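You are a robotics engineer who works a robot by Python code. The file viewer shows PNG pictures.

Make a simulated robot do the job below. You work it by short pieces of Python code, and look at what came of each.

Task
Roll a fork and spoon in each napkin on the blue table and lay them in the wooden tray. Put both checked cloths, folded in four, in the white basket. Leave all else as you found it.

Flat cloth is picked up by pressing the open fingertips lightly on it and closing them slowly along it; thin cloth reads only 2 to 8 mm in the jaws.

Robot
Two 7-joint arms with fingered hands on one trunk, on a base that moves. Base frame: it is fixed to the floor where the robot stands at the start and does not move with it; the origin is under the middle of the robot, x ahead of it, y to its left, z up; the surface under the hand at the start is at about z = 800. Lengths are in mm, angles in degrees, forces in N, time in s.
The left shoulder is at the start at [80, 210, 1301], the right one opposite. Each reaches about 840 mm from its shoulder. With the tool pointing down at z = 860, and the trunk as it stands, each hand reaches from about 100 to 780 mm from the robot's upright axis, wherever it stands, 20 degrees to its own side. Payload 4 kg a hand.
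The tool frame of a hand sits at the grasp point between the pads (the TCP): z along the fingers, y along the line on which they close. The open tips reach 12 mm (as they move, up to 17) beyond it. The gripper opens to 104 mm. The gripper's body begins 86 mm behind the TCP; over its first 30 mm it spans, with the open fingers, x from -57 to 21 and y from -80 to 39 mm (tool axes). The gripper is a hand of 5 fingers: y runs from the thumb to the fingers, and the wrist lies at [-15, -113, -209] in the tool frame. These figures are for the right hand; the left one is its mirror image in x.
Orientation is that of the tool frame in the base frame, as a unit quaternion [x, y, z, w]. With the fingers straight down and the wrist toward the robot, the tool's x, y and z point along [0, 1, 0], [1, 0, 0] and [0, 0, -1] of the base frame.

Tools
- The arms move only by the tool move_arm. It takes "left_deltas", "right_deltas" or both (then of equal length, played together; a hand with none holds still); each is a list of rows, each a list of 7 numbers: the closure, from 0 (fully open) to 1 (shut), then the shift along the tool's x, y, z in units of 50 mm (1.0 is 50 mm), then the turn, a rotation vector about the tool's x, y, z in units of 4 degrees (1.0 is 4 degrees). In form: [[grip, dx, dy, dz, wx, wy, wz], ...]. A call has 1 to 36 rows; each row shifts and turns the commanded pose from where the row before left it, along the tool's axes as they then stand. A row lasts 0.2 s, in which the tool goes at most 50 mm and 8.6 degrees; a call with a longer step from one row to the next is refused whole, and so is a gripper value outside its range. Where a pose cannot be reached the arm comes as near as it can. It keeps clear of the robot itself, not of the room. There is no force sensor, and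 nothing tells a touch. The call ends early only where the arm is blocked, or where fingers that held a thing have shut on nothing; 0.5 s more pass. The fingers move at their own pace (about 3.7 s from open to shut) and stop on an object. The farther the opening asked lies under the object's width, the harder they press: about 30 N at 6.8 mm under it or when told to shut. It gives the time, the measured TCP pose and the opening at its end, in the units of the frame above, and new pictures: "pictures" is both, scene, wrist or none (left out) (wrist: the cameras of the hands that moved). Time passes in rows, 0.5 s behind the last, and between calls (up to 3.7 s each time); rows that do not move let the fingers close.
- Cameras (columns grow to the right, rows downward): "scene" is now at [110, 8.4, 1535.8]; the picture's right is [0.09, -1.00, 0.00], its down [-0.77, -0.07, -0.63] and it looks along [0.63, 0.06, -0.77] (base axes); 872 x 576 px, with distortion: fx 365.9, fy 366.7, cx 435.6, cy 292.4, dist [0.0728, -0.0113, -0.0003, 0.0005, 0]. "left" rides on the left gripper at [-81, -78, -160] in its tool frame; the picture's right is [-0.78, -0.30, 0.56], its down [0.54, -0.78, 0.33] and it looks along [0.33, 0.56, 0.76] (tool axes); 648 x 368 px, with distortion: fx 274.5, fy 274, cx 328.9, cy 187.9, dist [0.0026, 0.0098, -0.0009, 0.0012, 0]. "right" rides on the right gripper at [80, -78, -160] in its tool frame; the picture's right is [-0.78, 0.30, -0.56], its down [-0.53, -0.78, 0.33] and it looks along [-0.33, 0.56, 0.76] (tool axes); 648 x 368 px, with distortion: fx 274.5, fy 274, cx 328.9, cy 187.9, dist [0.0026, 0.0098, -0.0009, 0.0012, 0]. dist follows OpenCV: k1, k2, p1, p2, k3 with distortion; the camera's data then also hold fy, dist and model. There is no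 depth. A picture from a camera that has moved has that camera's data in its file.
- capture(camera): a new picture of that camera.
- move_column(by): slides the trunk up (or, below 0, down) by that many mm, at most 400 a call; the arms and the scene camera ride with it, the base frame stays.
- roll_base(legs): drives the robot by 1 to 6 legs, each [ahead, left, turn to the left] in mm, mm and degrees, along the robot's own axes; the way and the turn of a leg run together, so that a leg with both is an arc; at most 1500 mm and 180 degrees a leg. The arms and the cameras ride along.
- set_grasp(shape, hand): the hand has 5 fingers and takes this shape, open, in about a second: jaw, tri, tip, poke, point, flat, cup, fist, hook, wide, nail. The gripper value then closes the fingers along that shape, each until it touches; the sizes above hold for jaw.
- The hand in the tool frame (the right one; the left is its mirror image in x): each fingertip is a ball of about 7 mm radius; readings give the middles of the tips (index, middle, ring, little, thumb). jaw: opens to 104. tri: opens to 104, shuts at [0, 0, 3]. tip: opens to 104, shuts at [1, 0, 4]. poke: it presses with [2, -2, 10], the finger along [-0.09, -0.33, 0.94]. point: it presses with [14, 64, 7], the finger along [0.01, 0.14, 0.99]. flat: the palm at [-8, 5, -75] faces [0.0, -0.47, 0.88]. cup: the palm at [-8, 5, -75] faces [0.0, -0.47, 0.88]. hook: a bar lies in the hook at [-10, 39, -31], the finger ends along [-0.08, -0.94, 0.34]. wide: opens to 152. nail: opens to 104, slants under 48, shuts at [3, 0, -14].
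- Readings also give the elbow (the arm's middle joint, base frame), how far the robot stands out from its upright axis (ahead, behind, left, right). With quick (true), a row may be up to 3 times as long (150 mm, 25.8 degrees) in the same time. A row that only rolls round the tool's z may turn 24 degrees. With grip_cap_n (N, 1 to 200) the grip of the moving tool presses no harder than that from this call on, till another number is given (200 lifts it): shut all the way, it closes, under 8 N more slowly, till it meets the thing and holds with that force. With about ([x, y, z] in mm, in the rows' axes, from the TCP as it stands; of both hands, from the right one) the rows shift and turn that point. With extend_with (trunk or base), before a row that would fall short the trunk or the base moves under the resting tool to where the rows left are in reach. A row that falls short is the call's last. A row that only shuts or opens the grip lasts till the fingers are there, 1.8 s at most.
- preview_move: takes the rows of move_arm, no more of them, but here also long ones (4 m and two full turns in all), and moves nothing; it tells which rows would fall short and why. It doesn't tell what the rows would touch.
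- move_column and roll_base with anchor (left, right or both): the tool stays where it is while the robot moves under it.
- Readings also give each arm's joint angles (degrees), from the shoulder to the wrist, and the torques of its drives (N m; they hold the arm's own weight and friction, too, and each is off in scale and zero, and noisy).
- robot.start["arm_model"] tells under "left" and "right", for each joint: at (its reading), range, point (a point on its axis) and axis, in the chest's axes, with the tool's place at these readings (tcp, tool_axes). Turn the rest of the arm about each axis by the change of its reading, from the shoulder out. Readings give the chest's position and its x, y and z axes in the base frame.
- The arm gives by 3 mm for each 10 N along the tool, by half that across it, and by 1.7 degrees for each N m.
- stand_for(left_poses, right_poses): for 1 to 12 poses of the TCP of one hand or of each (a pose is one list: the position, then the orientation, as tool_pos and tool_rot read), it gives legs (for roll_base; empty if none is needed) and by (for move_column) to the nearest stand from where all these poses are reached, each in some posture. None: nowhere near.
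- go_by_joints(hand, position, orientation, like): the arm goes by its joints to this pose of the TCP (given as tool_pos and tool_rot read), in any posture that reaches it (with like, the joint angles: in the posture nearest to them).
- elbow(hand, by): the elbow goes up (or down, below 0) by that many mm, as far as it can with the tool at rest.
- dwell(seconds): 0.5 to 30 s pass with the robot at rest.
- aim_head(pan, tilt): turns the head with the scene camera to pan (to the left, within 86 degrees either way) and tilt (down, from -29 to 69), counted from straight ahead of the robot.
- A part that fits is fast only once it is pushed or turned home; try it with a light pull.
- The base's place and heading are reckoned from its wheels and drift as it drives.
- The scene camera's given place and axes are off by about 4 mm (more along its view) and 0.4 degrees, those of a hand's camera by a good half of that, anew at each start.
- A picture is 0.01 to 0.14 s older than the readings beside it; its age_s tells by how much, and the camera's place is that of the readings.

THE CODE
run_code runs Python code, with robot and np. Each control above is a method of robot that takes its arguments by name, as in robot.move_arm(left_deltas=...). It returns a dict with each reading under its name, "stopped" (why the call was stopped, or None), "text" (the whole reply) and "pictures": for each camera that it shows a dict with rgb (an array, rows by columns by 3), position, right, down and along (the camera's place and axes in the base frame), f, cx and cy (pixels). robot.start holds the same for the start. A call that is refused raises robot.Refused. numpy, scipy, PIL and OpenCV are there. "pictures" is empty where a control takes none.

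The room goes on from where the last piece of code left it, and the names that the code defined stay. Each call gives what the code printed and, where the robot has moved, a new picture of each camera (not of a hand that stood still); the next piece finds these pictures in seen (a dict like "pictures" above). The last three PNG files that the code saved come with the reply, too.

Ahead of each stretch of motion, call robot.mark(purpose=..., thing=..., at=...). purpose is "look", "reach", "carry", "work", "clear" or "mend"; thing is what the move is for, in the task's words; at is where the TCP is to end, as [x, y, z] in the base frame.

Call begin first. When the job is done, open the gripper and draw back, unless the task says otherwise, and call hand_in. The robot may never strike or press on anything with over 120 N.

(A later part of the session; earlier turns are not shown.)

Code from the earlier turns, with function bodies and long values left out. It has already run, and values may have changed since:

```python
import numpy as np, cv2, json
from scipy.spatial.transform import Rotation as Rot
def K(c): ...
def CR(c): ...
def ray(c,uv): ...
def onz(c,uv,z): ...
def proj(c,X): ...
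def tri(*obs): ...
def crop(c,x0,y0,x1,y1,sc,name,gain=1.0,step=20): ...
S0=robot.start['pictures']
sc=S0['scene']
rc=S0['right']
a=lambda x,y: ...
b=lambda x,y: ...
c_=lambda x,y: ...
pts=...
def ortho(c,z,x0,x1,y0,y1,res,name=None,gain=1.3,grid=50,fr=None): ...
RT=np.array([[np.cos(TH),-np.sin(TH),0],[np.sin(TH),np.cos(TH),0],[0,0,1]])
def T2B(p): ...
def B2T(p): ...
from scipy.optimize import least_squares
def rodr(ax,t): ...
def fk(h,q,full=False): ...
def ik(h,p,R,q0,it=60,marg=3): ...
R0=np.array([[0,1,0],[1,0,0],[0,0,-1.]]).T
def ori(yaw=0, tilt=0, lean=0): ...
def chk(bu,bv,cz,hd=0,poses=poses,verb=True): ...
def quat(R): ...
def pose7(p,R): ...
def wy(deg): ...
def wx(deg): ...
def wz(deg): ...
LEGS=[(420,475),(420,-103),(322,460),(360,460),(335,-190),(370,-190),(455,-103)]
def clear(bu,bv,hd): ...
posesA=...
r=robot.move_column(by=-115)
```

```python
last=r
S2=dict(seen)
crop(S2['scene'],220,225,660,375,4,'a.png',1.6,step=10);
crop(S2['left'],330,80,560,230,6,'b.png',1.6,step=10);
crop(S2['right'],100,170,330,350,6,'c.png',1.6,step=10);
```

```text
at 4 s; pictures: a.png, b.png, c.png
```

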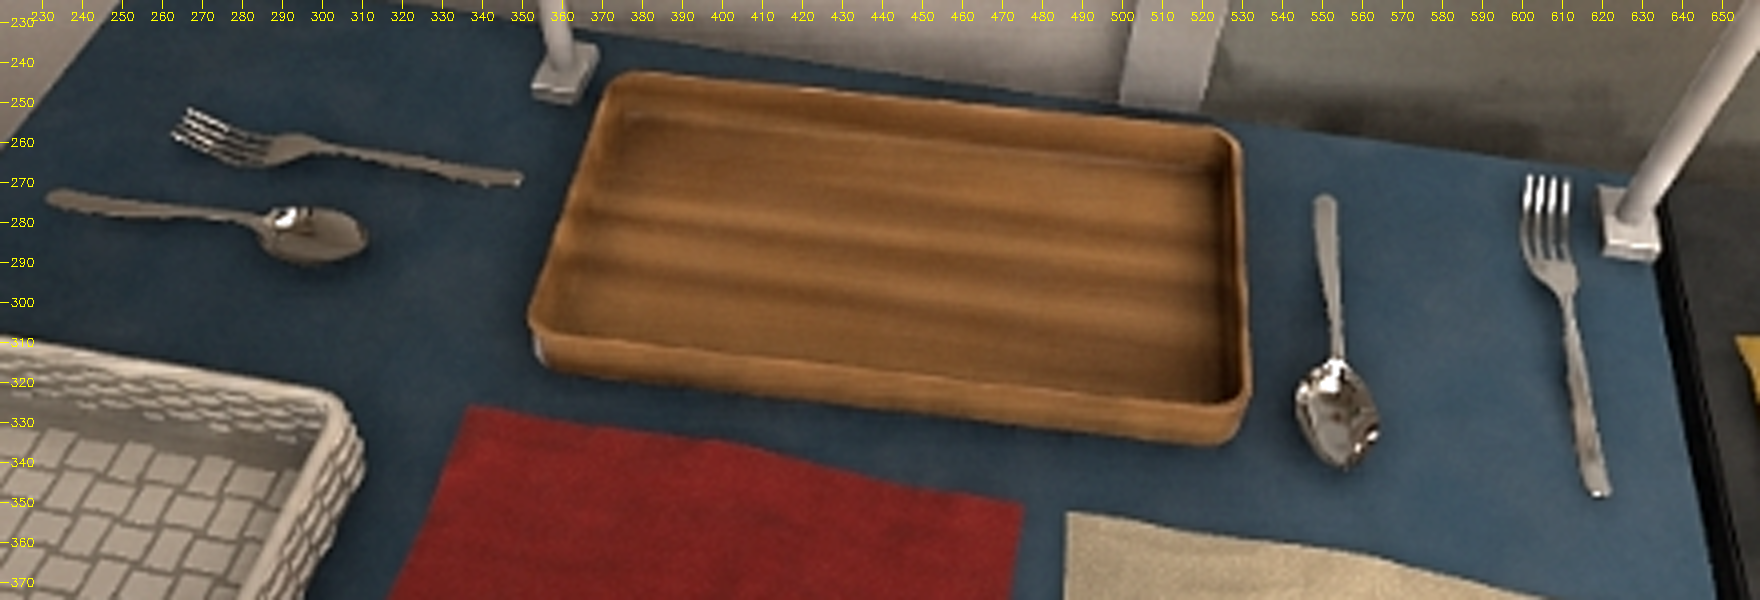

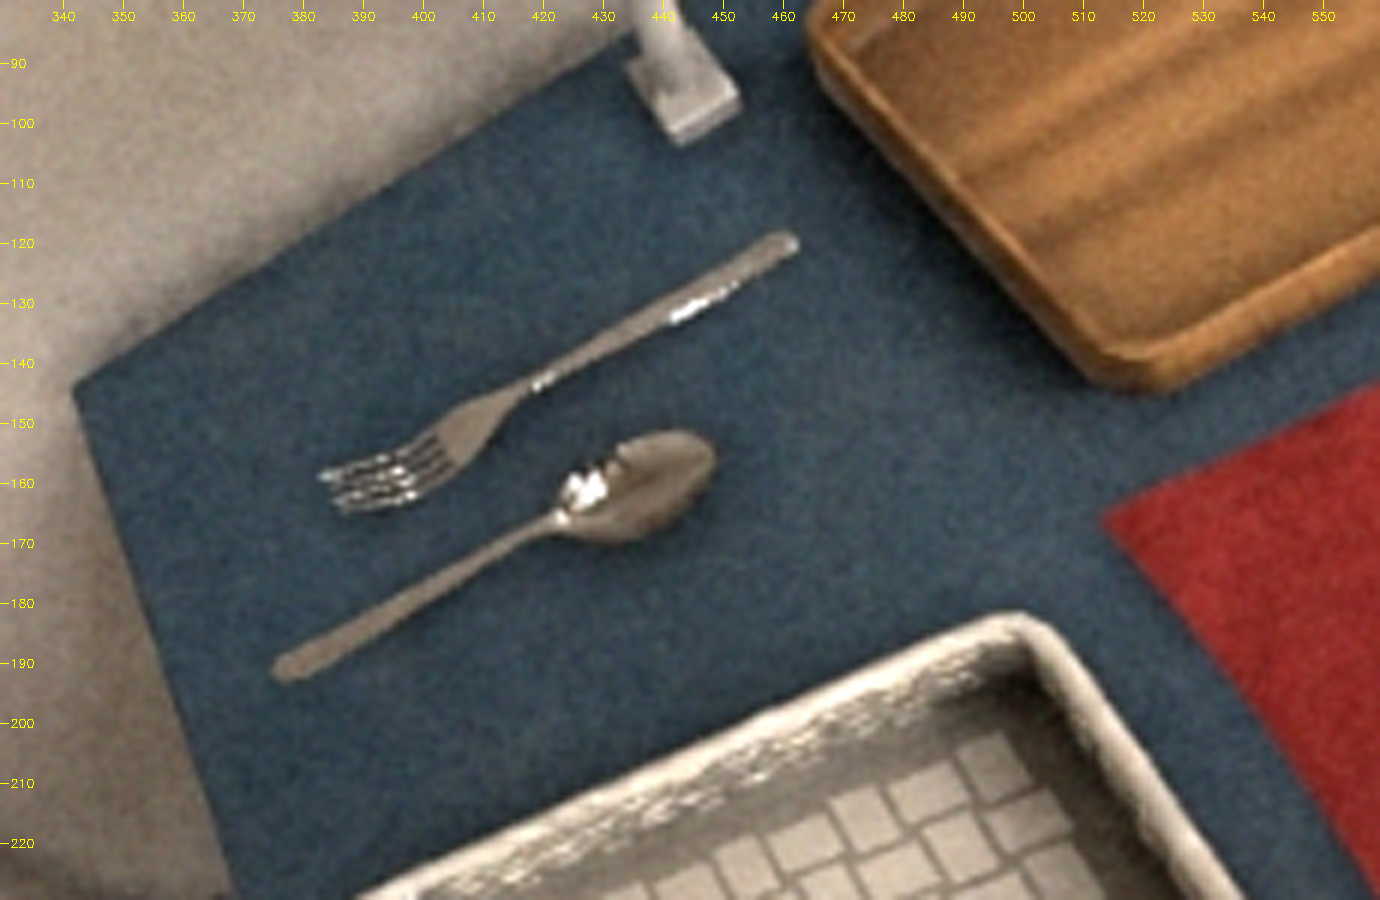

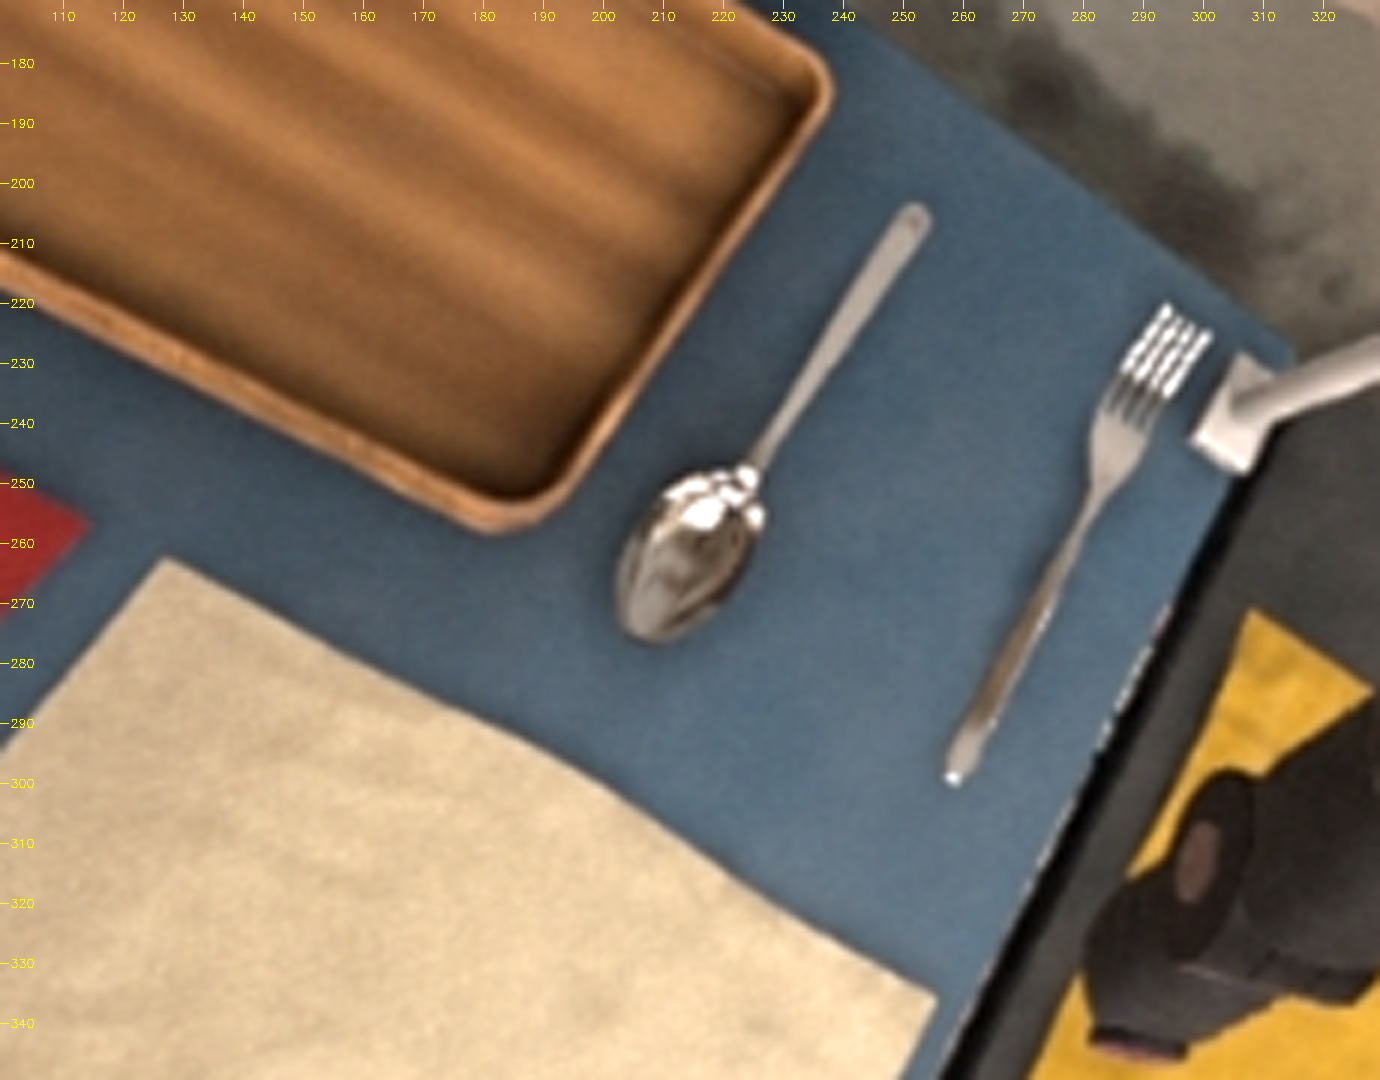

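```python
sc,lc,rc=S2['scene'],S2['left'],S2['right']
def mk(x0,y0,s): return lambda x,y:(x0+x/s-.5,y0+y/s-.5)
a=mk(220,225,4);b=mk(330,80,6);c_=mk(100,170,6)
pts2={
'fork1 end':[(sc,a(522,179)),(lc,b(797,240))],
'fork1 neck':[(sc,a(322,148)),(lc,b(518,393))],
'fork1 tine':[(sc,a(179,122)),(lc,b(327,492))],
'spoon1 end':[(sc,a(47,198)),(lc,b(272,675))],
'spoon1 neck':[(sc,a(258,220)),(lc,b(555,519))],
'spoon1 tip':[(sc,a(369,238)),(lc,b(716,450))],
'red FL':[(sc,a(467,406)),(lc,b(1099,518))],
'red FR':[(sc,a(1024,506)),(rc,c_(93,524))],
'bei FL':[(sc,a(1067,512)),(rc,c_(164,556))],
'bei FR':[(sc,(644.5,381)),(rc,c_(937,997))],
'spoon2 end':[(sc,a(1324,195)),(rc,c_(920,204))],
'spoon2 neck':[(sc,a(1336,360)),(rc,c_(753,463))],
'spoon2 tip':[(sc,a(1345,469)),(rc,c_(642,640))],
'fork2 end':[(sc,a(1600,497)),(rc,c_(951,785))],
'fork2 neck':[(sc,a(1566,298)),(rc,c_(1097,497))],
'fork2 tine':[(sc,a(1547,176)),(rc,c_(1188,318))],
'tab FL':[(sc,(257,215.5)),(lc,b(72,388))],
'tray NR':[(sc,a(1240,400)),(rc,c_(520,508))],
'tray FR':[(sc,a(1233,133)),(rc,c_(829,80))],
}
for k,v in pts2.items():
    X,e=tri(*v);print(k,B2T(X),e,[B2T(onz(c,p,796))[:2] for c,p in v])
print(B2T(sc['position']),B2T(lc['position']),B2T(rc['position']))
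```

```text
fork1 end [860.1 463.9 798. ] [3.7, 3.7] [array([866.4, 464.9]), array([857.2, 464.9])]
fork1 neck [851.1 576.4 811.6] [2.5, 2.5] [array([867.6, 587.2]), array([858.3, 578.1])]
fork1 tine [850.7 659.9 816.9] [2.2, 2.2] [array([871.3, 677.4]), array([861.8, 664.8])]
spoon1 end [793.5 713.  803.4] [1.9, 1.9] [array([801.2, 719.6]), array([795.4, 715.6])]
spoon1 neck [790.9 585.  815.3] [2.3, 2.3] [array([808.2, 598.6]), array([799. , 587.3])]
spoon1 tip [790.5 524.3 810.9] [4.7, 4.7] [array([807.4, 533.1]), array([793.3, 525.6])]
red FL [706.9 438.3 799.4] [1.5, 1.5] [array([710.5, 439.6]), array([706.7, 438.3])]
red FR [705.5 152.3 796.7] [0.2, 0.2] [array([706.1, 152.5]), array([705.6, 152.2])]
bei FL [707.1 131.7 795.4] [0.1, 0.1] [array([706.8, 131.6]), array([707.1, 131.7])]
bei FR [ 704.2 -151.9  796.8] [0.7, 0.7] [array([ 704.6, -153. ]), array([ 704.4, -151.5])]
spoon2 end [942.    9.2 795.5] [0.5, 0.5] [array([941.4,   8.9]), array([941.9,   9.8])]
spoon2 neck [819.7   5.4 801.8] [0.6, 0.6] [array([824.2,   3.4]), array([821.4,   5.2])]
spoon2 tip [751.6   2.5 804.7] [0.3, 0.3] [array([757.5,  -0.1]), array([753.2,   1.6])]
fork2 end [ 763.7 -118.   798.4] [0.4, 0.4] [array([ 765.4, -118.5]), array([ 764.1, -119.2])]
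fork2 neck [ 878.8 -111.3  807.8] [0.3, 0.3] [array([ 889.3, -116.1]), array([ 883.2, -115.3])]
fork2 tine [ 964.4 -108.1  810.9] [0.2, 0.2] [array([ 979.7, -114.9]), array([ 972.1, -112.6])]
tab FL [991.2 758.5 799.4] [5.0, 5.0] [array([1001.7,  763.1]), array([987.8, 760.1])]
tray NR [760.7  59.7 835.5] [1.4, 1.4] [array([789.1,  51.4]), array([768.6,  59.6])]
tray FR [943.5  67.8 833.5] [0.6, 0.6] [array([982.1,  61.3]), array([962.5,  67.6])]
[ 333.   160.4 1422.1] [ 474.2  535.8 1390.7] [ 649.9   81.6 1416.7]
at 4 s; pictures: none, as the robot has not moved
```

```python
from scipy.interpolate import PchipInterpolator
from scipy.spatial.transform import RotationSpline, Slerp
ZT=796.
CMD={};GRIP={'left':0.,'right':0.};TIPS=[];LOG=[]
def meas(h,r=None):
    r=r or last
    return B2T(r[h+'_tool_pos']),RT.T@Rot.from_quat(r[h+'_tool_rot']).as_matrix()
def sync(hs=('left','right')):
    for h in hs: CMD[h]=meas(h)
sync()
def path(h,wps,start=None):
    """wps: list of (rows, pos|None, R|None, grip|None); smooth through all; returns list of (p,R,g)"""
    p0,Ra=start or CMD[h];T=[0];P=[np.array(p0,float)];V=[np.zeros(3)];G=[GRIP[h]];Rl=Ra
    for n,p,R,g in wps:
        T.append(T[-1]+n);P.append(P[-1] if p is None else np.array(p,float))
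        V.append(V[-1] if R is None else Rot.from_matrix(R@Ra.T).as_rotvec());G.append(G[-1] if g is None else g)
    T=np.array(T,float);t=np.arange(1,T[-1]+1)
    def itp(Y):
        Y=np.array(Y);TT=np.r_[-1,T,T[-1]+1];YY=np.r_[Y[:1],Y,Y[-1:]]
        return PchipInterpolator(TT,YY)(t)
    PP=itp(P);VV=itp(V);GG=np.interp(t,T,G)
    return [(PP[i],Rot.from_rotvec(VV[i]).as_matrix()@Ra,float(GG[i])) for i in range(len(t))]
def rows(h,seq):
    p,R=CMD[h];out=[]
    for q,Q,g in seq:
        d=R.T@(q-p)/50;w=np.degrees(Rot.from_matrix(R.T@Q).as_rotvec())/4
        out.append([float(np.clip(g,0,1))]+[float(x) for x in np.r_[d,w]]);p,R=q,Q
    return out
def prep(L=None,R=None):
    S={h:(path(h,w) if len(w[0])==4 else w) for h,w in (('left',L),('right',R)) if w}
    n=max(len(s) for s in S.values())
    for h in S: S[h]=S[h]+[S[h][-1]]*(n-len(S[h]))
    kw={h+'_deltas':rows(h,S[h]) for h in S}
    return S,kw
def pv(L=None,R=None,full=False):
    S,kw=prep(L,R)
    for k,v in kw.items():
        v=np.array(v);print(k,len(v),'max step',round(np.linalg.norm(v[:,1:4],axis=1).max()*50,1),round(np.linalg.norm(v[:,4:],axis=1).max()*4,1))
    r=robot.preview_move(**kw);print(r['text'])
def status(r=None,hs=('left','right')):
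    r=r or last
    print('t',r['time'],'stopped',r['stopped'],'chest',B2T(r['chest position']))
    for h in hs:
        p,R=meas(h,r);cp,cR=CMD[h]
        print(h,'pos',p,'err',p-cp,'rot err',np.degrees(Rot.from_matrix(R@cR.T).as_rotvec()),'open',r[h+'_opening'],'g',round(GRIP[h],3))
        print('   q',np.array(r[h+'_joint angles']).round(),'tau',np.array(r[h+'_joint torques']),'elb',B2T(r[h+'_elbow']).round())
        tp=np.array(r[h+'_fingertips']);print('   tips',tp.tolist(),'low z',((tp@R.T+p)[:,2]-7))
def mv(L=None,R=None,**k):
    global last
    S,kw=prep(L,R)
    r=robot.move_arm(**kw,**k);last=r;LOG.append({a:b for a,b in r.items() if a!='pictures'})
    for h in S:
        CMD[h]=S[h][-1][:2];GRIP[h]=S[h][-1][2];TIPS.append((h,GRIP[h],r[h+'_opening'],r[h+'_fingertips']))
    extra=[l for l in r['text'].split('\n') if not any(l.startswith(x) for x in ('time','left_','right_','trunk','robot x','stands','chest','head'))]
    if extra: print('NOTE',extra)
    status(r,tuple(S))
    if r['stopped']: print('STOPPED - resync');sync(tuple(S))
    return r
def mark(purpose,thing,at): robot.mark(purpose=purpose,thing=thing,at=[float(x) for x in T2B(at)])
print(CMD)
RL_f1=ori(-4.5)   # fork1: end (859,464) -> tine (851,660)
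for h in CMD: print(h,CMD[h][0])
Rs2=wy(-5)@ori(91.5)
L=[(14,[852,552,880],ori(2.5),0.68)]
R=[(8,[800,8,1010],wy(-3)@ori(55),0.45),(8,[830,6,885],Rs2,0.72)]
L=[(16,[852,552,880],ori(2.5),0.68)]
pv(L,R)
```

```text
{'left': (array([ 542.9,  624. , 1230.5]), array([[-0.1,  1. , -0. ],
       [ 1. ,  0.1,  0. ],
       [ 0. , -0. , -1. ]])), 'right': (array([ 734.8,    8.8, 1256.3]), array([[-0.1,  1. , -0. ],
       [ 1. ,  0.1, -0. ],
       [-0. , -0. , -1. ]]))}
left [ 542.9  624.  1230.5]
right [ 734.8    8.8 1256.3]
left_deltas 16 max step 44.1 0.3
right_deltas 16 max step 43.1 8.2
every row is in reach
left fingertips at the last pose, as now bent (base frame): [[1019.0, 298.0, 876.0], [1024.0, 315.0, 876.0], [1028.0, 331.0, 880.0], [1028.0, 346.0, 899.0], [906.0, 329.0, 878.0]]
right fingertips at the last pose, as now bent (base frame): [[811.0, -150.0, 881.0], [827.0, -153.0, 881.0], [844.0, -156.0, 887.0], [856.0, -161.0, 907.0], [789.0, -265.0, 883.0]]
at 4 s; pictures: scene
```

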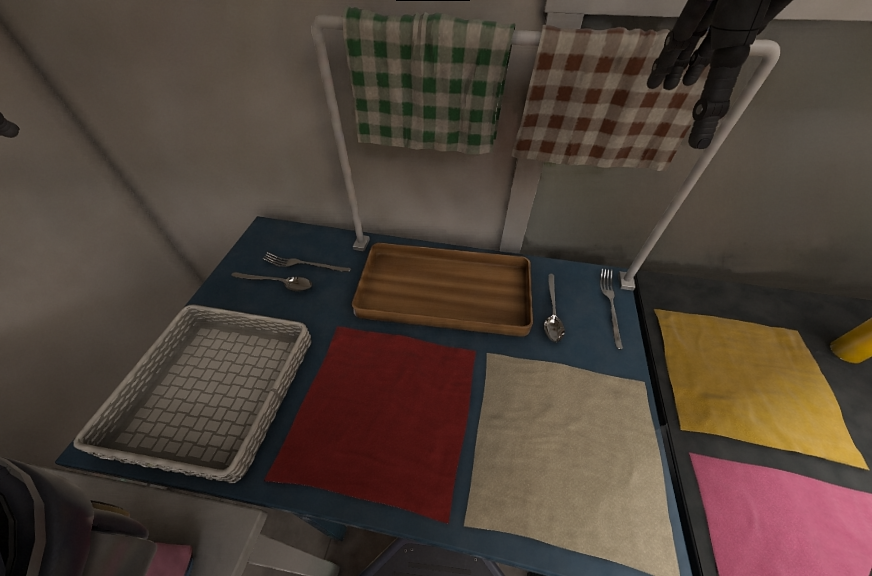

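```python
mark("reach","left fork and right spoon",[852,552,880])
r=mv(L,R)
```

```text
NOTE ["left joints allow a turn about the tool's z of: [50.0, -100.0]", "right joints allow a turn about the tool's z of: [170.0, -60.0]"]
t 8.7 stopped None chest [ 228.4  142.3 1185.5]
left pos [851.  552.3 879.8] err [-1.   0.3 -0.2] rot err [-0.1  0.1  0.3] open 34.0 g 0.68
   q [ 48.  70. -76.  59.  62. -54.   7.] tau [-0.1 13.8  2.6  3.1 -0.1  0.8 -0. ] elb [ 435.  595. 1078.]
   tips [[-6.7, 24.1, 4.2], [10.7, 24.0, 3.7], [26.9, 23.3, 0.6], [43.5, 26.4, -11.9], [-0.3, -24.5, 2.4]] low z [868.6 869.1 872.1 884.6 870.4]
right pos [829.5   4.5 884.3] err [-0.5 -1.5 -0.7] rot err [ 0.1  0.  -0.1] open 28.6 g 0.72
   q [ 36.  65. -63.  56.  89. -82. -77.] tau [ 0.5 12.1  4.5  4.1  0.9  0.2  0.1] elb [ 546. -212. 1052.]
   tips [[6.0, 22.3, 4.0], [-11.0, 21.7, 4.4], [-27.7, 21.8, -0.1], [-42.7, 25.2, -11.7], [0.2, -22.5, 2.8]] low z [872.8 873.9 879.8 892.7 874.5]
at 9 s; pictures: scene, right, left
```

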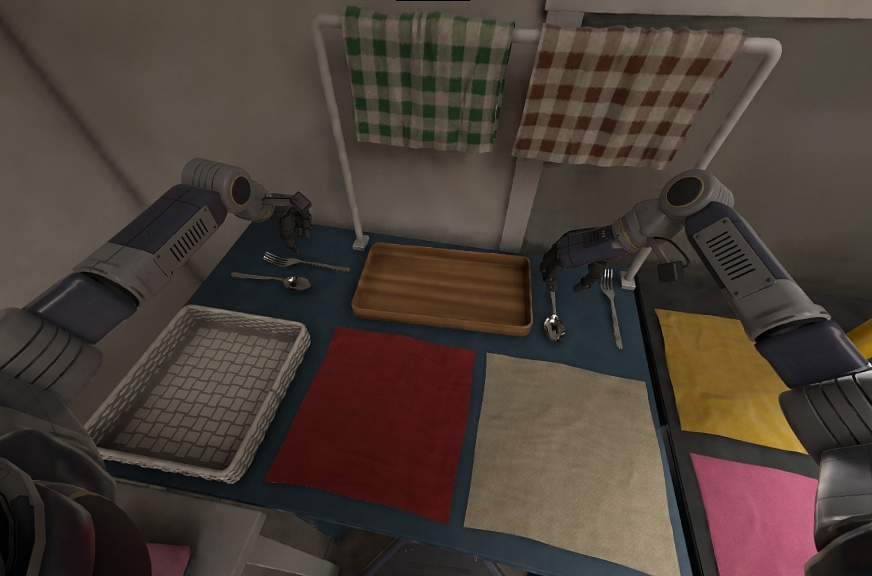

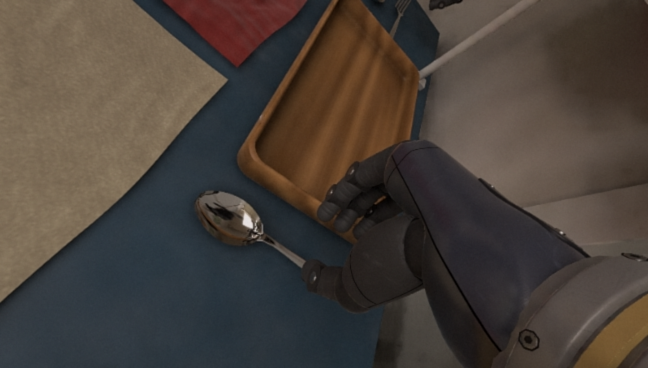

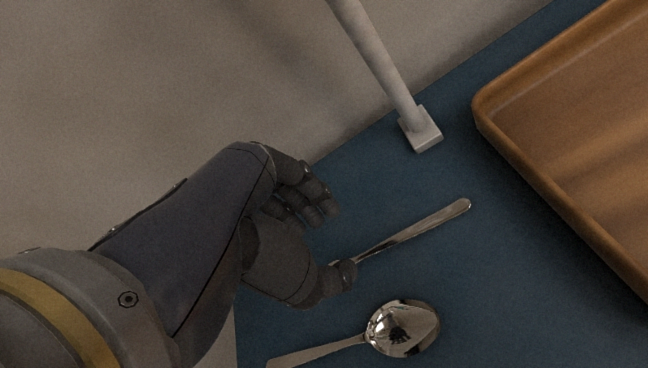

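```python
S3=dict(seen)
crop(S3['left'],240,120,520,368,5,'a.png',1.8,step=10);
crop(S3['right'],170,40,430,320,5,'b.png',1.8,step=10);
crop(S3['scene'],520,160,740,360,6,'c.png',1.8,step=10);
```

```text
at 9 s; pictures: a.png, b.png, c.png
```

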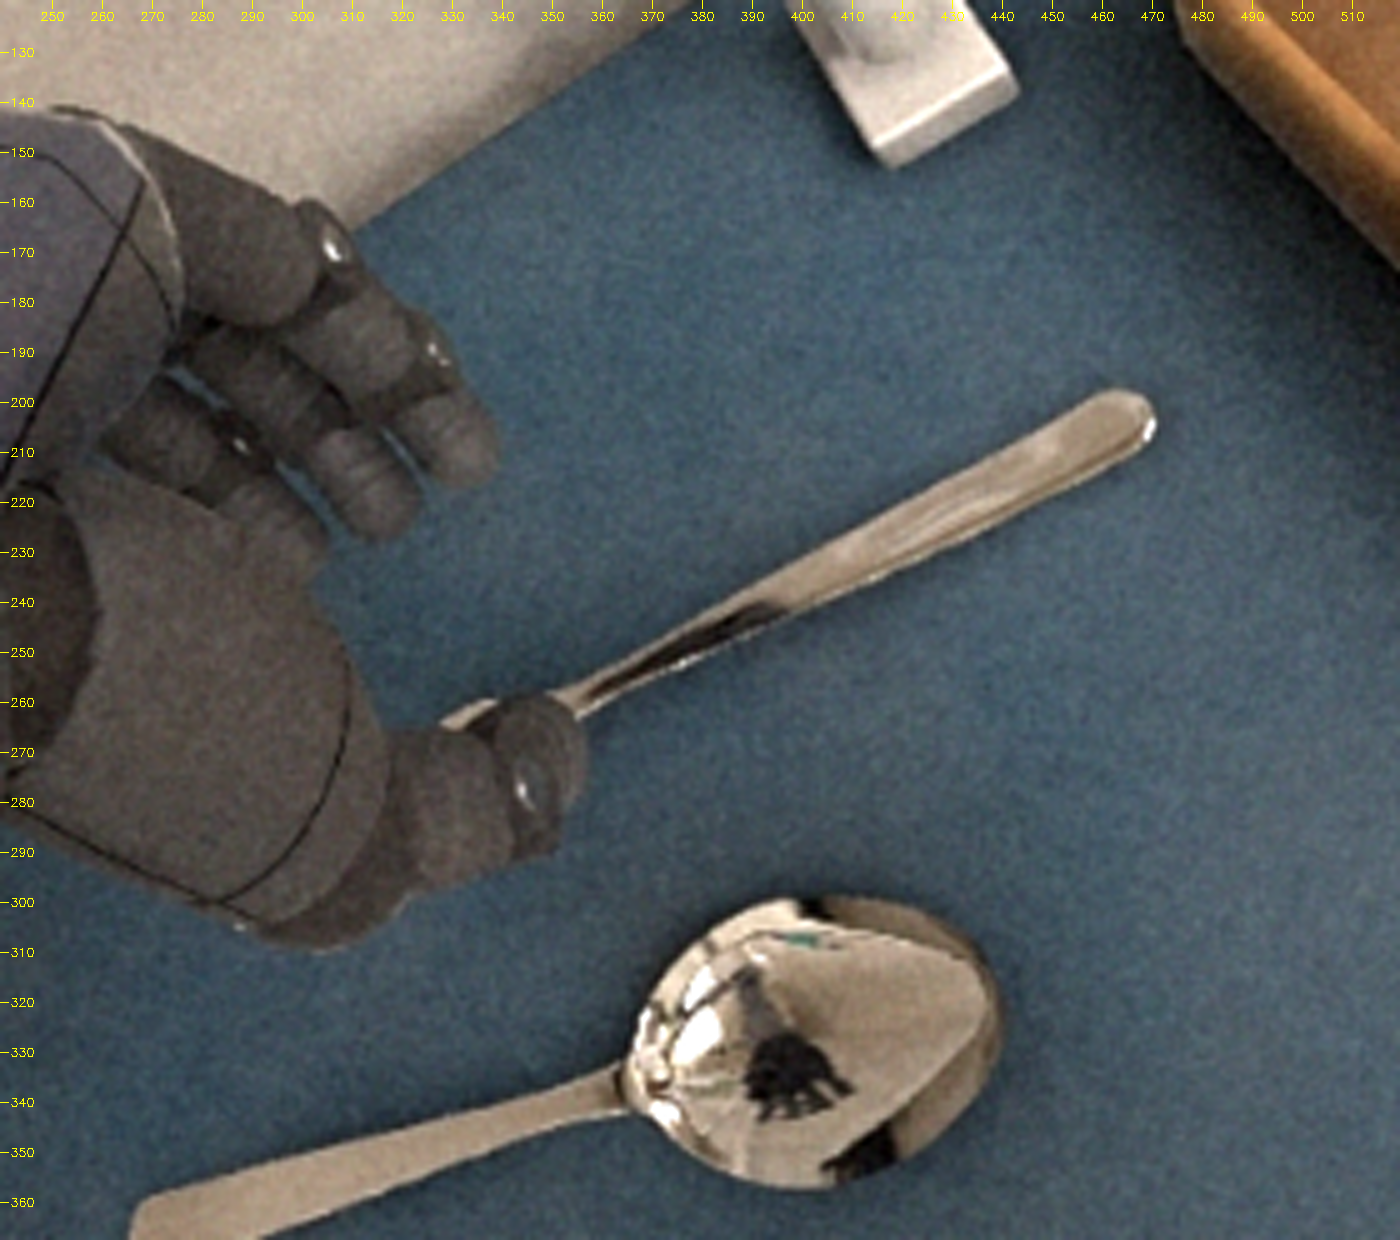

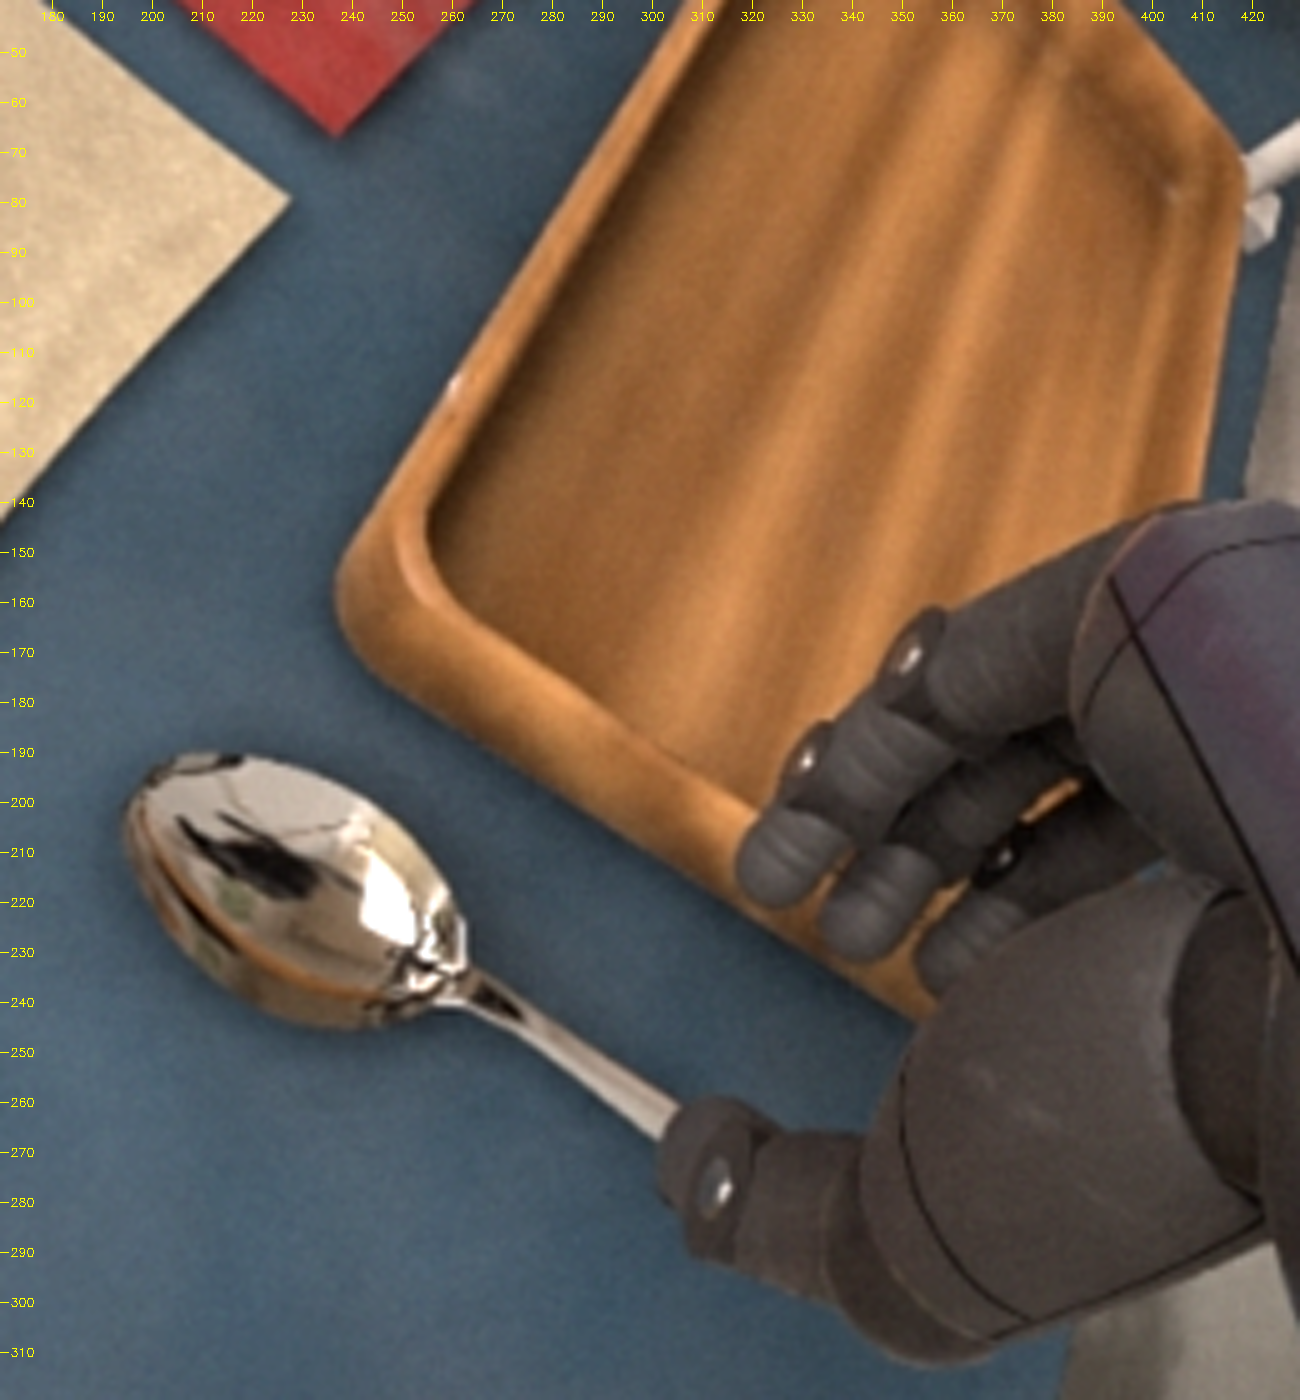

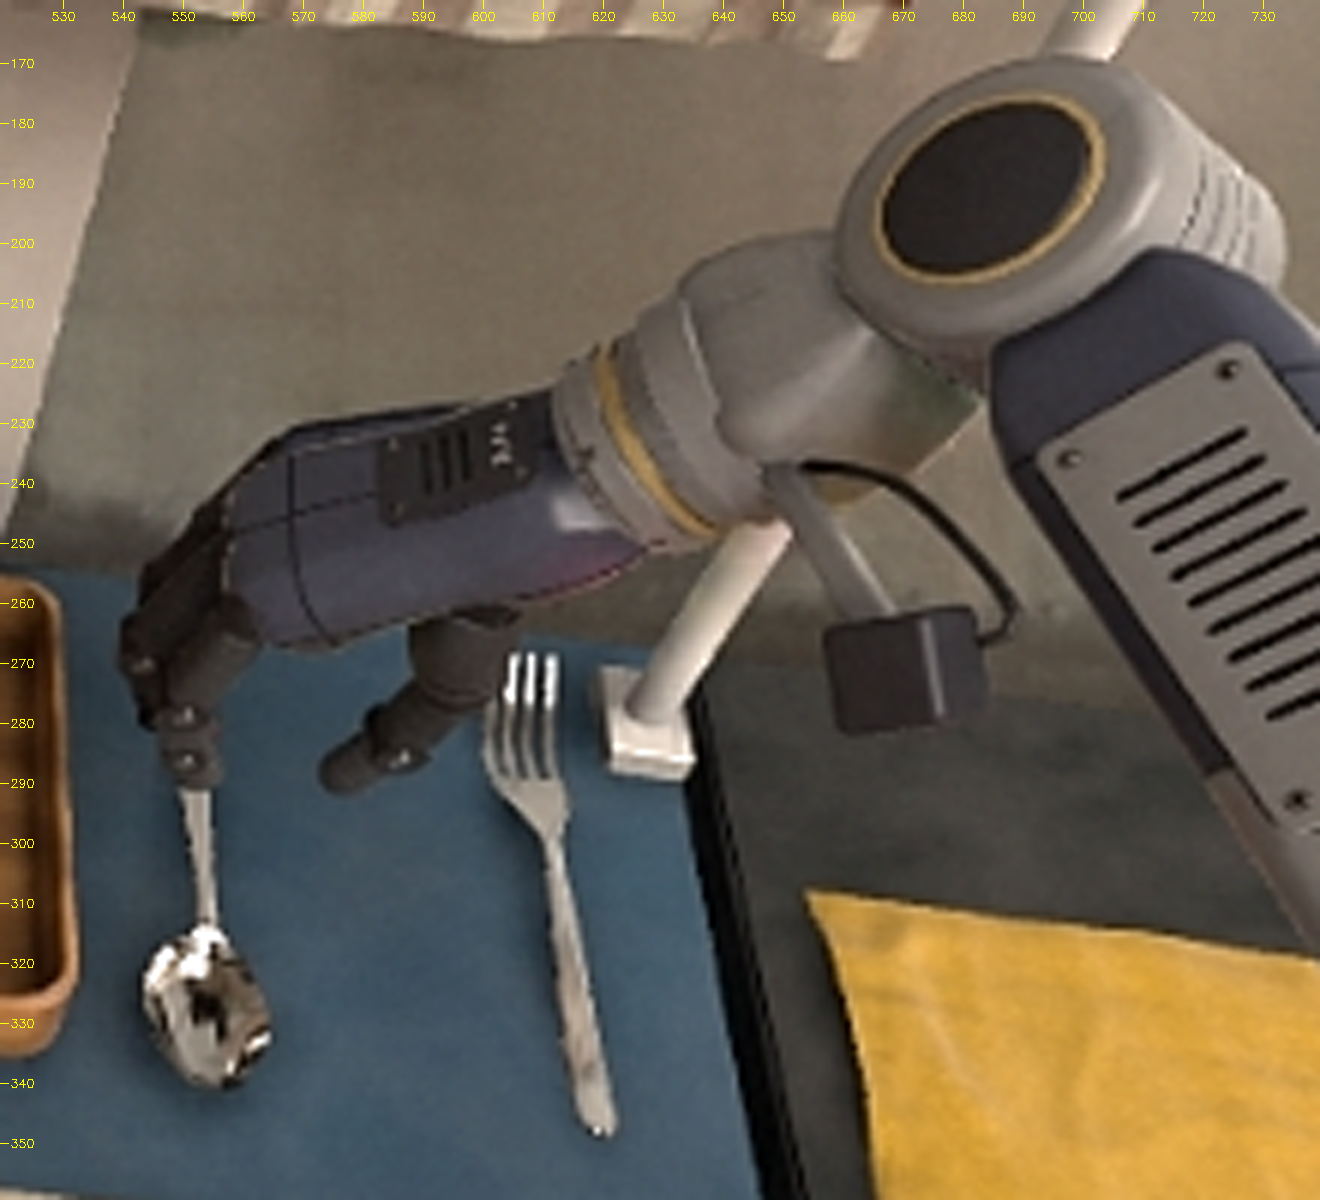

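```python
l3,r3=S3['left'],S3['right'];l2,r2=S2['left'],S2['right']
b=mk(330,80,6);c_=mk(100,170,6);a3=mk(240,120,5);b3=mk(170,40,5)
for k,v in {
'fork1 end':[(l2,b(797,240)),(l3,a3(1152,408))],
'spoon1 neck':[(l2,b(555,519)),(l3,a3(622,1088))],
'spoon1 tip':[(l2,b(716,450)),(l3,a3(996,985))],
'foot bot':[(l2,b(682,148)),(l3,a3(893,168))],
'foot bot2':[(l2,b(742,112)),(l3,a3(1019,92))],
'red FR':[(r2,c_(93,524)),(r3,b3(336,139))],
'bei FL':[(r2,c_(164,556)),(r3,b3(292,199))],
'spoon2 neck':[(r2,c_(753,463)),(r3,b3(470,988))],
'spoon2 tip':[(r2,c_(642,640)),(r3,b3(135,795))],
'tray NR':[(r2,c_(520,508)),(r3,b3(418,570))],
}.items():
    X,e=tri(*v);print(k,B2T(X),e)
for z in (802,806,810):
    print(z,'fork1',B2T(onz(l3,[a3(575,700),a3(760,606),a3(900,535)],z)).tolist(),)
    print(z,'spoon2',B2T(onz(r3,[b3(500,1005),b3(668,1120)],z)).round(1).tolist())
print('tray bottom edge',B2T(onz(r3,[b3(400,695),b3(700,895),b3(915,1018)],796)))
print('tray rim',B2T(onz(r3,[b3(460,635),b3(750,820)],831)))
# index finger joints
a6=mk(520,160,6)
for n,p,q in [('DIP',a6(190,760),b3(806,762)),('PIP',a6(186,716),b3(908,657)),('thumb IP',a6(402,757),b3(718,1185))]:
    X,e=tri((S3['scene'],p),(r3,q));P,Rm=meas('right');print(n,Rm.T@(B2T(X)-P),e)
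```

```text
fork1 end [866.3 463.  781.7] [0.2, 0.2]
spoon1 neck [791.9 586.8 810.5] [1.0, 1.0]
spoon1 tip [789.4 525.6 803.2] [0.1, 0.1]
foot bot [939.7 479.2 774.7] [1.2, 1.2]
foot bot2 [952.9 450.2 755.6] [0.2, 0.2]
red FR [705.4 151.3 804.8] [0.6, 0.6]
bei FL [707.1 131.3 804.2] [0.7, 0.7]
spoon2 neck [814.2   8.  817.1] [1.4, 1.4]
spoon2 tip [749.8   4.7 819.2] [0.5, 0.5]
tray NR [763.3  60.9 830.9] [1.3, 1.3]
802 fork1 [[857.3625692839369, 577.6918276618547, 802.0], [858.0912575494912, 536.6456278528489, 802.0], [858.577644568651, 508.4899079773921, 802.0]]
802 spoon2 [[824.7, 14.1, 802.0], [867.0, 12.5, 802.0]]
806 fork1 [[856.0193136356742, 575.8486171579636, 806.0], [856.7357550396225, 535.4922694465881, 806.0], [857.2139674870318, 507.80975494718945, 806.0]]
806 spoon2 [[823.2, 12.6, 806.0], [864.8, 11.0, 806.0]]
810 fork1 [[854.6760579874115, 574.0054066540724, 810.0], [855.3802525297539, 534.3389110403274, 810.0], [855.8502904054125, 507.12960191698676, 810.0]]
810 spoon2 [[821.7, 11.0, 810.0], [862.6, 9.5, 810.0]]
tray bottom edge [[779.7  58.5 796. ]
 [857.   61.4 796. ]
 [922.8  68.4 796. ]]
tray rim [[776.6  55.6 831. ]
 [843.2  61.7 831. ]]
DIP [ 14.2  27.9 -11.4] [1.4, 1.4]
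PIP [ 16.   34.6 -34.8] [1.0, 1.0]
thumb IP [  8.8 -33.2 -18.2] [1.1, 1.1]
at 9 s; pictures: none, as the robot has not moved
```

```python
OBS=[]  # (point, set, camname, cam, uv)
def nm(c):
    for sn,S in (('0',S0),('2',S2),('3',S3)):
        for k,v in S.items():
            if v is c: return sn,k
def add(name,lst):
    for c,uv in lst:
        sn,k=nm(c);OBS.append((name,sn,k,c,np.array(uv,float)))
for k,v in pts.items():
    if k.split()[0] in('red','bei','tab','fork1','fork2','spoon1','spoon2') : add(k,v)
for k,v in pts2.items():
    if not k.startswith('tray'): add(k,v)
add('fork1 end',[(l3,a3(1152,408))]);add('spoon1 neck',[(l3,a3(622,1088))]);add('spoon1 tip',[(l3,a3(996,985))])
add('foot bot',[(l2,b(682,148)),(l3,a3(893,168)),(S2['scene'],mk(220,225,4)(532,98))])
add('foot bot2',[(l2,b(742,112)),(l3,a3(1019,92)),(S2['scene'],mk(220,225,4)(575,105))])
add('red FR',[(r3,b3(336,139))]);add('bei FL',[(r3,b3(292,199))]);add('spoon2 neck',[(r3,b3(470,988))]);add('spoon2 tip',[(r3,b3(135,795))])
add('red NL',[(S2['scene'],(266,479.5))]);add('red NR',[(S2['scene'],(448,520.5))]);add('bei NL',[(S2['scene'],(464,526))])
FIX=[]
for h,c,uvs in (('left',l3,[a3(458,446),a3(378,500)]),('right',r3,[b3(778,866),b3(862,920)])):
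    P,Rm=meas(h)
    for i,uv in enumerate(uvs): FIX.append((h,c,T2B(P+Rm@np.array(last[h+'_fingertips'][i])),np.array(uv)))
P,Rm=meas('right');FIX.append(('scene',S3['scene'],T2B(P+Rm@np.array(last['right_fingertips'][4])),np.array(a6(338,774))))
def corr(c,x):
    R=CR(c);d=dict(c);d['position']=np.array(c['position'])+R.T@x[:3]
    R2=Rot.from_rotvec(np.radians(x[3:6])).as_matrix()@R
    d['right'],d['down'],d['along']=R2;return d
names=sorted({o[0] for o in OBS})
flat={n:(1. if n.split()[0] in('red','bei') else 0.) for n in names if n.split()[0] in('red','bei','tab','foot')}
X0=[tri(*[(o[3],o[4]) for o in OBS if o[0]==n])[0] for n in names]
CI={'scene':0,'left':6,'right':12}
def res(x):
    out=[];Pn=x[22:].reshape(-1,3)
    for n,sn,k,c,uv in OBS:
        X=Pn[names.index(n)]
        if sn=='0': X=wz(x[20])@X+[x[18],x[19],0]
        out+=list((proj(corr(c,x[CI[k]:CI[k]+6]),X)[0]-uv)/.5)
    for k,c,X,uv in FIX: out+=list((proj(corr(c,x[CI[k]:CI[k]+6]),X)[0]-uv)/1.5)
    for n,dz in flat.items(): out.append((Pn[names.index(n)][2]-x[21]-dz)/.7)
    out+=list(x[:6]/[3,3,4,.3,.3,.3])+list(x[6:12]/[2,2,2.5,.2,.2,.2])+list(x[12:18]/[2,2,2.5,.2,.2,.2])+list(x[18:21]/[8,8,.8])
    return np.array(out)
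sol=least_squares(res,np.r_[np.zeros(21),796,np.ravel(X0)],loss='soft_l1')
x=sol.x;np.set_printoptions(precision=2)
print(x[:6],x[6:12],x[12:18],x[18:22],np.sqrt(np.mean(sol.fun**2)))
print('sd z',np.sqrt(np.linalg.inv(sol.jac.T@sol.jac)[21,21]))
np.set_printoptions(precision=1)
for n,p in zip(names,x[22:].reshape(-1,3)): print(n,B2T(p))
CAL={k:x[i:i+6].copy() for k,i in CI.items()}
print([ (k,proj(corr(c,CAL[k]),X)[0]-uv) for k,c,X,uv in FIX])
```

```text
[-3.04 -0.22  2.86 -0.05 -0.18  0.24] [ 1.26  1.02 -2.68 -0.53 -0.    0.02] [-0.57 -0.89 -1.6  -0.    0.1   0.07] [ -3.21  -1.41   0.04 801.9 ] 0.6930708700085393
sd z 1.4819754640516978
bei FL [705.4 132.9 802.7]
bei FR [ 703.  -148.3  802.9]
bei NL [422.7 136.9 802.9]
bei NR [ 421.5 -144.6  802.9]
foot bot [924.3 476.1 802.1]
foot bot2 [924.5 450.2 802. ]
fork1 end [858.4 460.7 803.5]
fork1 neck [849.4 572.2 816.6]
fork1 tine [849.9 655.7 820.3]
fork2 end [ 761.6 -113.4  807.1]
fork2 neck [ 875.3 -106.9  815.1]
fork2 tine [ 959.7 -103.7  818.5]
red FL [706.4 434.9 803.2]
red FR [703.7 153.5 802.9]
red NL [425.7 438.1 802.7]
red NR [422.6 159.4 802.9]
spoon1 end [793.8 709.1 805. ]
spoon1 neck [791.8 582.3 817.4]
spoon1 tip [788.2 520.2 817. ]
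spoon2 end [937.8  12.1 802.2]
spoon2 neck [812.7   9.  813.7]
spoon2 tip [748.7   6.3 813.9]
tab FL [990.3 754.  801.9]
[('left', array([ 0.9, -0.1])), ('left', array([-0.8,  0.4])), ('right', array([-0.3, -1.7])), ('right', array([-0.5, -0.6])), ('scene', array([ 1.6, -0.3]))]
at 9 s; pictures: none, as the robot has not moved
```

```python
ZT=801.5
def C(k,S=None):
    S=S or seen
    return corr(S[k],CAL[k])
L3=C('left',S3);R3=C('right',S3)
print('fork1',B2T(onz(L3,a3(575,700),815.5)),B2T(onz(L3,a3(760,606),811.5)),B2T(onz(L3,a3(900,535),808.5)),B2T(onz(L3,a3(1140,412),804)))
print('spoon1',B2T(onz(L3,a3(600,1095),816)),B2T(onz(L3,a3(400,1158),812.5)),B2T(onz(L3,a3(220,1215),810)))
print('spoon2',B2T(onz(R3,b3(500,1005),814)),B2T(onz(R3,b3(668,1120),810)))
print('tray bottom edge',B2T(onz(R3,[b3(400,695),b3(700,895),b3(915,1018)],802)))
print('tray NR',B2T(tri((C('right',S2),c_(520,508)),(R3,b3(418,570)),(C('scene',S2),mk(220,225,4)(1240,400)))[0]))
print('tray rim',B2T(onz(R3,[b3(460,635),b3(750,820)],836)))
```

```text
fork1 [852.9 569.7 815.5] [854.8 531.9 811.5] [856.2 505.2 808.5] [858.6 462.6 804. ]
spoon1 [792.1 587.3 816. ] [793.8 631.2 812.5] [795.5 676.5 810. ]
spoon2 [818.7   9.2 814. ] [861.2   9.3 810. ]
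tray bottom edge [[776.9  55.  802. ]
 [852.5  57.9 802. ]
 [916.9  64.8 802. ]]
tray NR [761.9  60.6 833.7]
tray rim [[773.9  52.3 836. ]
 [839.1  58.3 836. ]]
at 9 s; pictures: none, as the robot has not moved
```

```python
Rs2=wx(4)@wy(-1)@ori(91);Rf1=ori(2.8,-2)
mark("reach","left fork and right spoon",[854.5,546,813.5])
r=mv([(3,[854.5,546,835],Rf1,0.76),(3,[855,546,813.8],None,0.76)],[(3,[830,9,838],Rs2,0.79),(3,[830.5,9.5,814],None,0.79)])
```

```text
NOTE ["left joints allow a turn about the tool's z of: [50.0, -100.0]", "right joints allow a turn about the tool's z of: [220.0, -30.0]"]
t 10.3 stopped None chest [ 228.2  142.3 1185.7]
left pos [853.5 546.1 813.7] err [-1.5  0.1 -0.1] rot err [ 0.2  0.2 -0.1] open 24.0 g 0.76
   q [ 47.  63. -79.  55.  58. -44.   6.] tau [-0.4 12.9  2.1  3.2 -0.1  0.9 -0.1] elb [ 431.  580. 1047.]
   tips [[-6.2, 18.8, 4.3], [10.8, 19.9, 4.1], [26.2, 20.0, -0.7], [43.2, 22.8, -12.0], [0.8, -19.4, 2.5]] low z [803.  803.3 808.1 819.5 803.6]
right pos [829.9   7.7 813.7] err [-0.6 -1.8 -0.3] rot err [-0.  -0.1  0. ] open 20.0 g 0.79
   q [ 32.  61. -62.  42.  92. -79. -87.] tau [ 0.1 13.1  3.8  4.1  0.8 -0.   0.1] elb [ 549. -189. 1032.]
   tips [[6.7, 18.5, 3.8], [-10.1, 17.7, 3.4], [-26.8, 17.8, 0.2], [-42.2, 20.4, -12.7], [-0.3, -18.1, 3.2]] low z [804.1 804.7 808.3 821.6 802.3]
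at 10 s; pictures: scene, right, left
```

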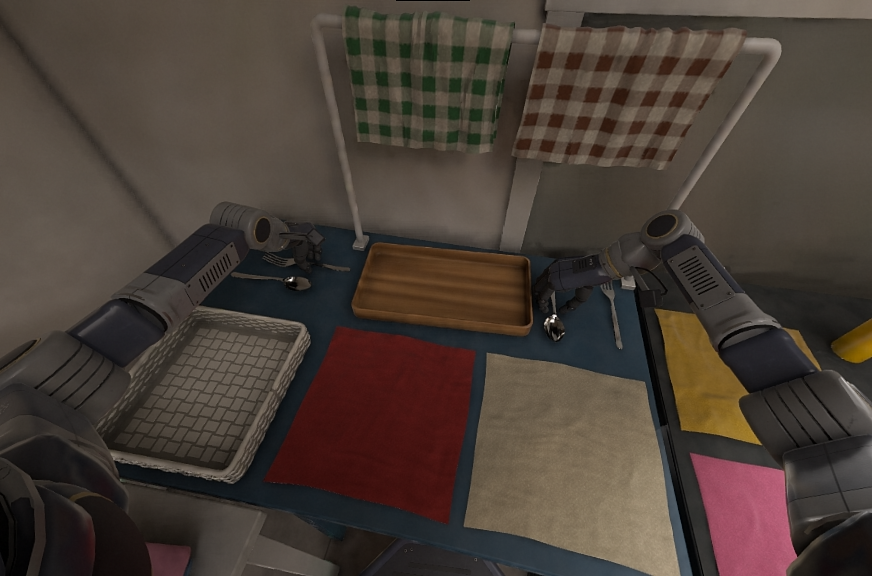

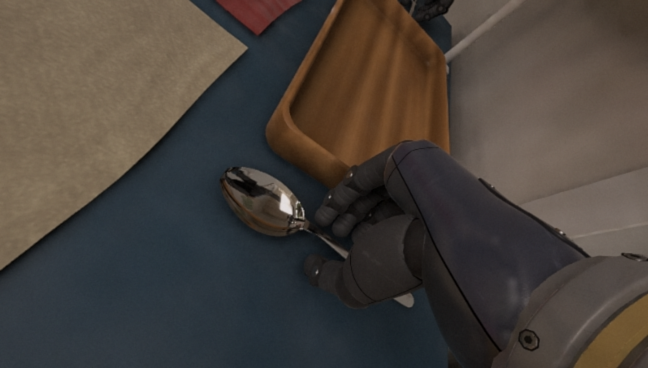

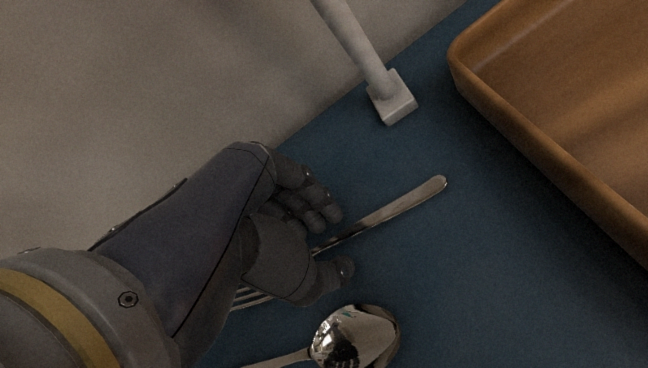

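```python
S4=dict(seen)
crop(S4['left'],260,60,500,368,5,'a.png',2,step=10);
crop(S4['right'],200,10,440,330,4.5,'b.png',2,step=10);
```

```text
at 10 s; pictures: a.png, b.png
```

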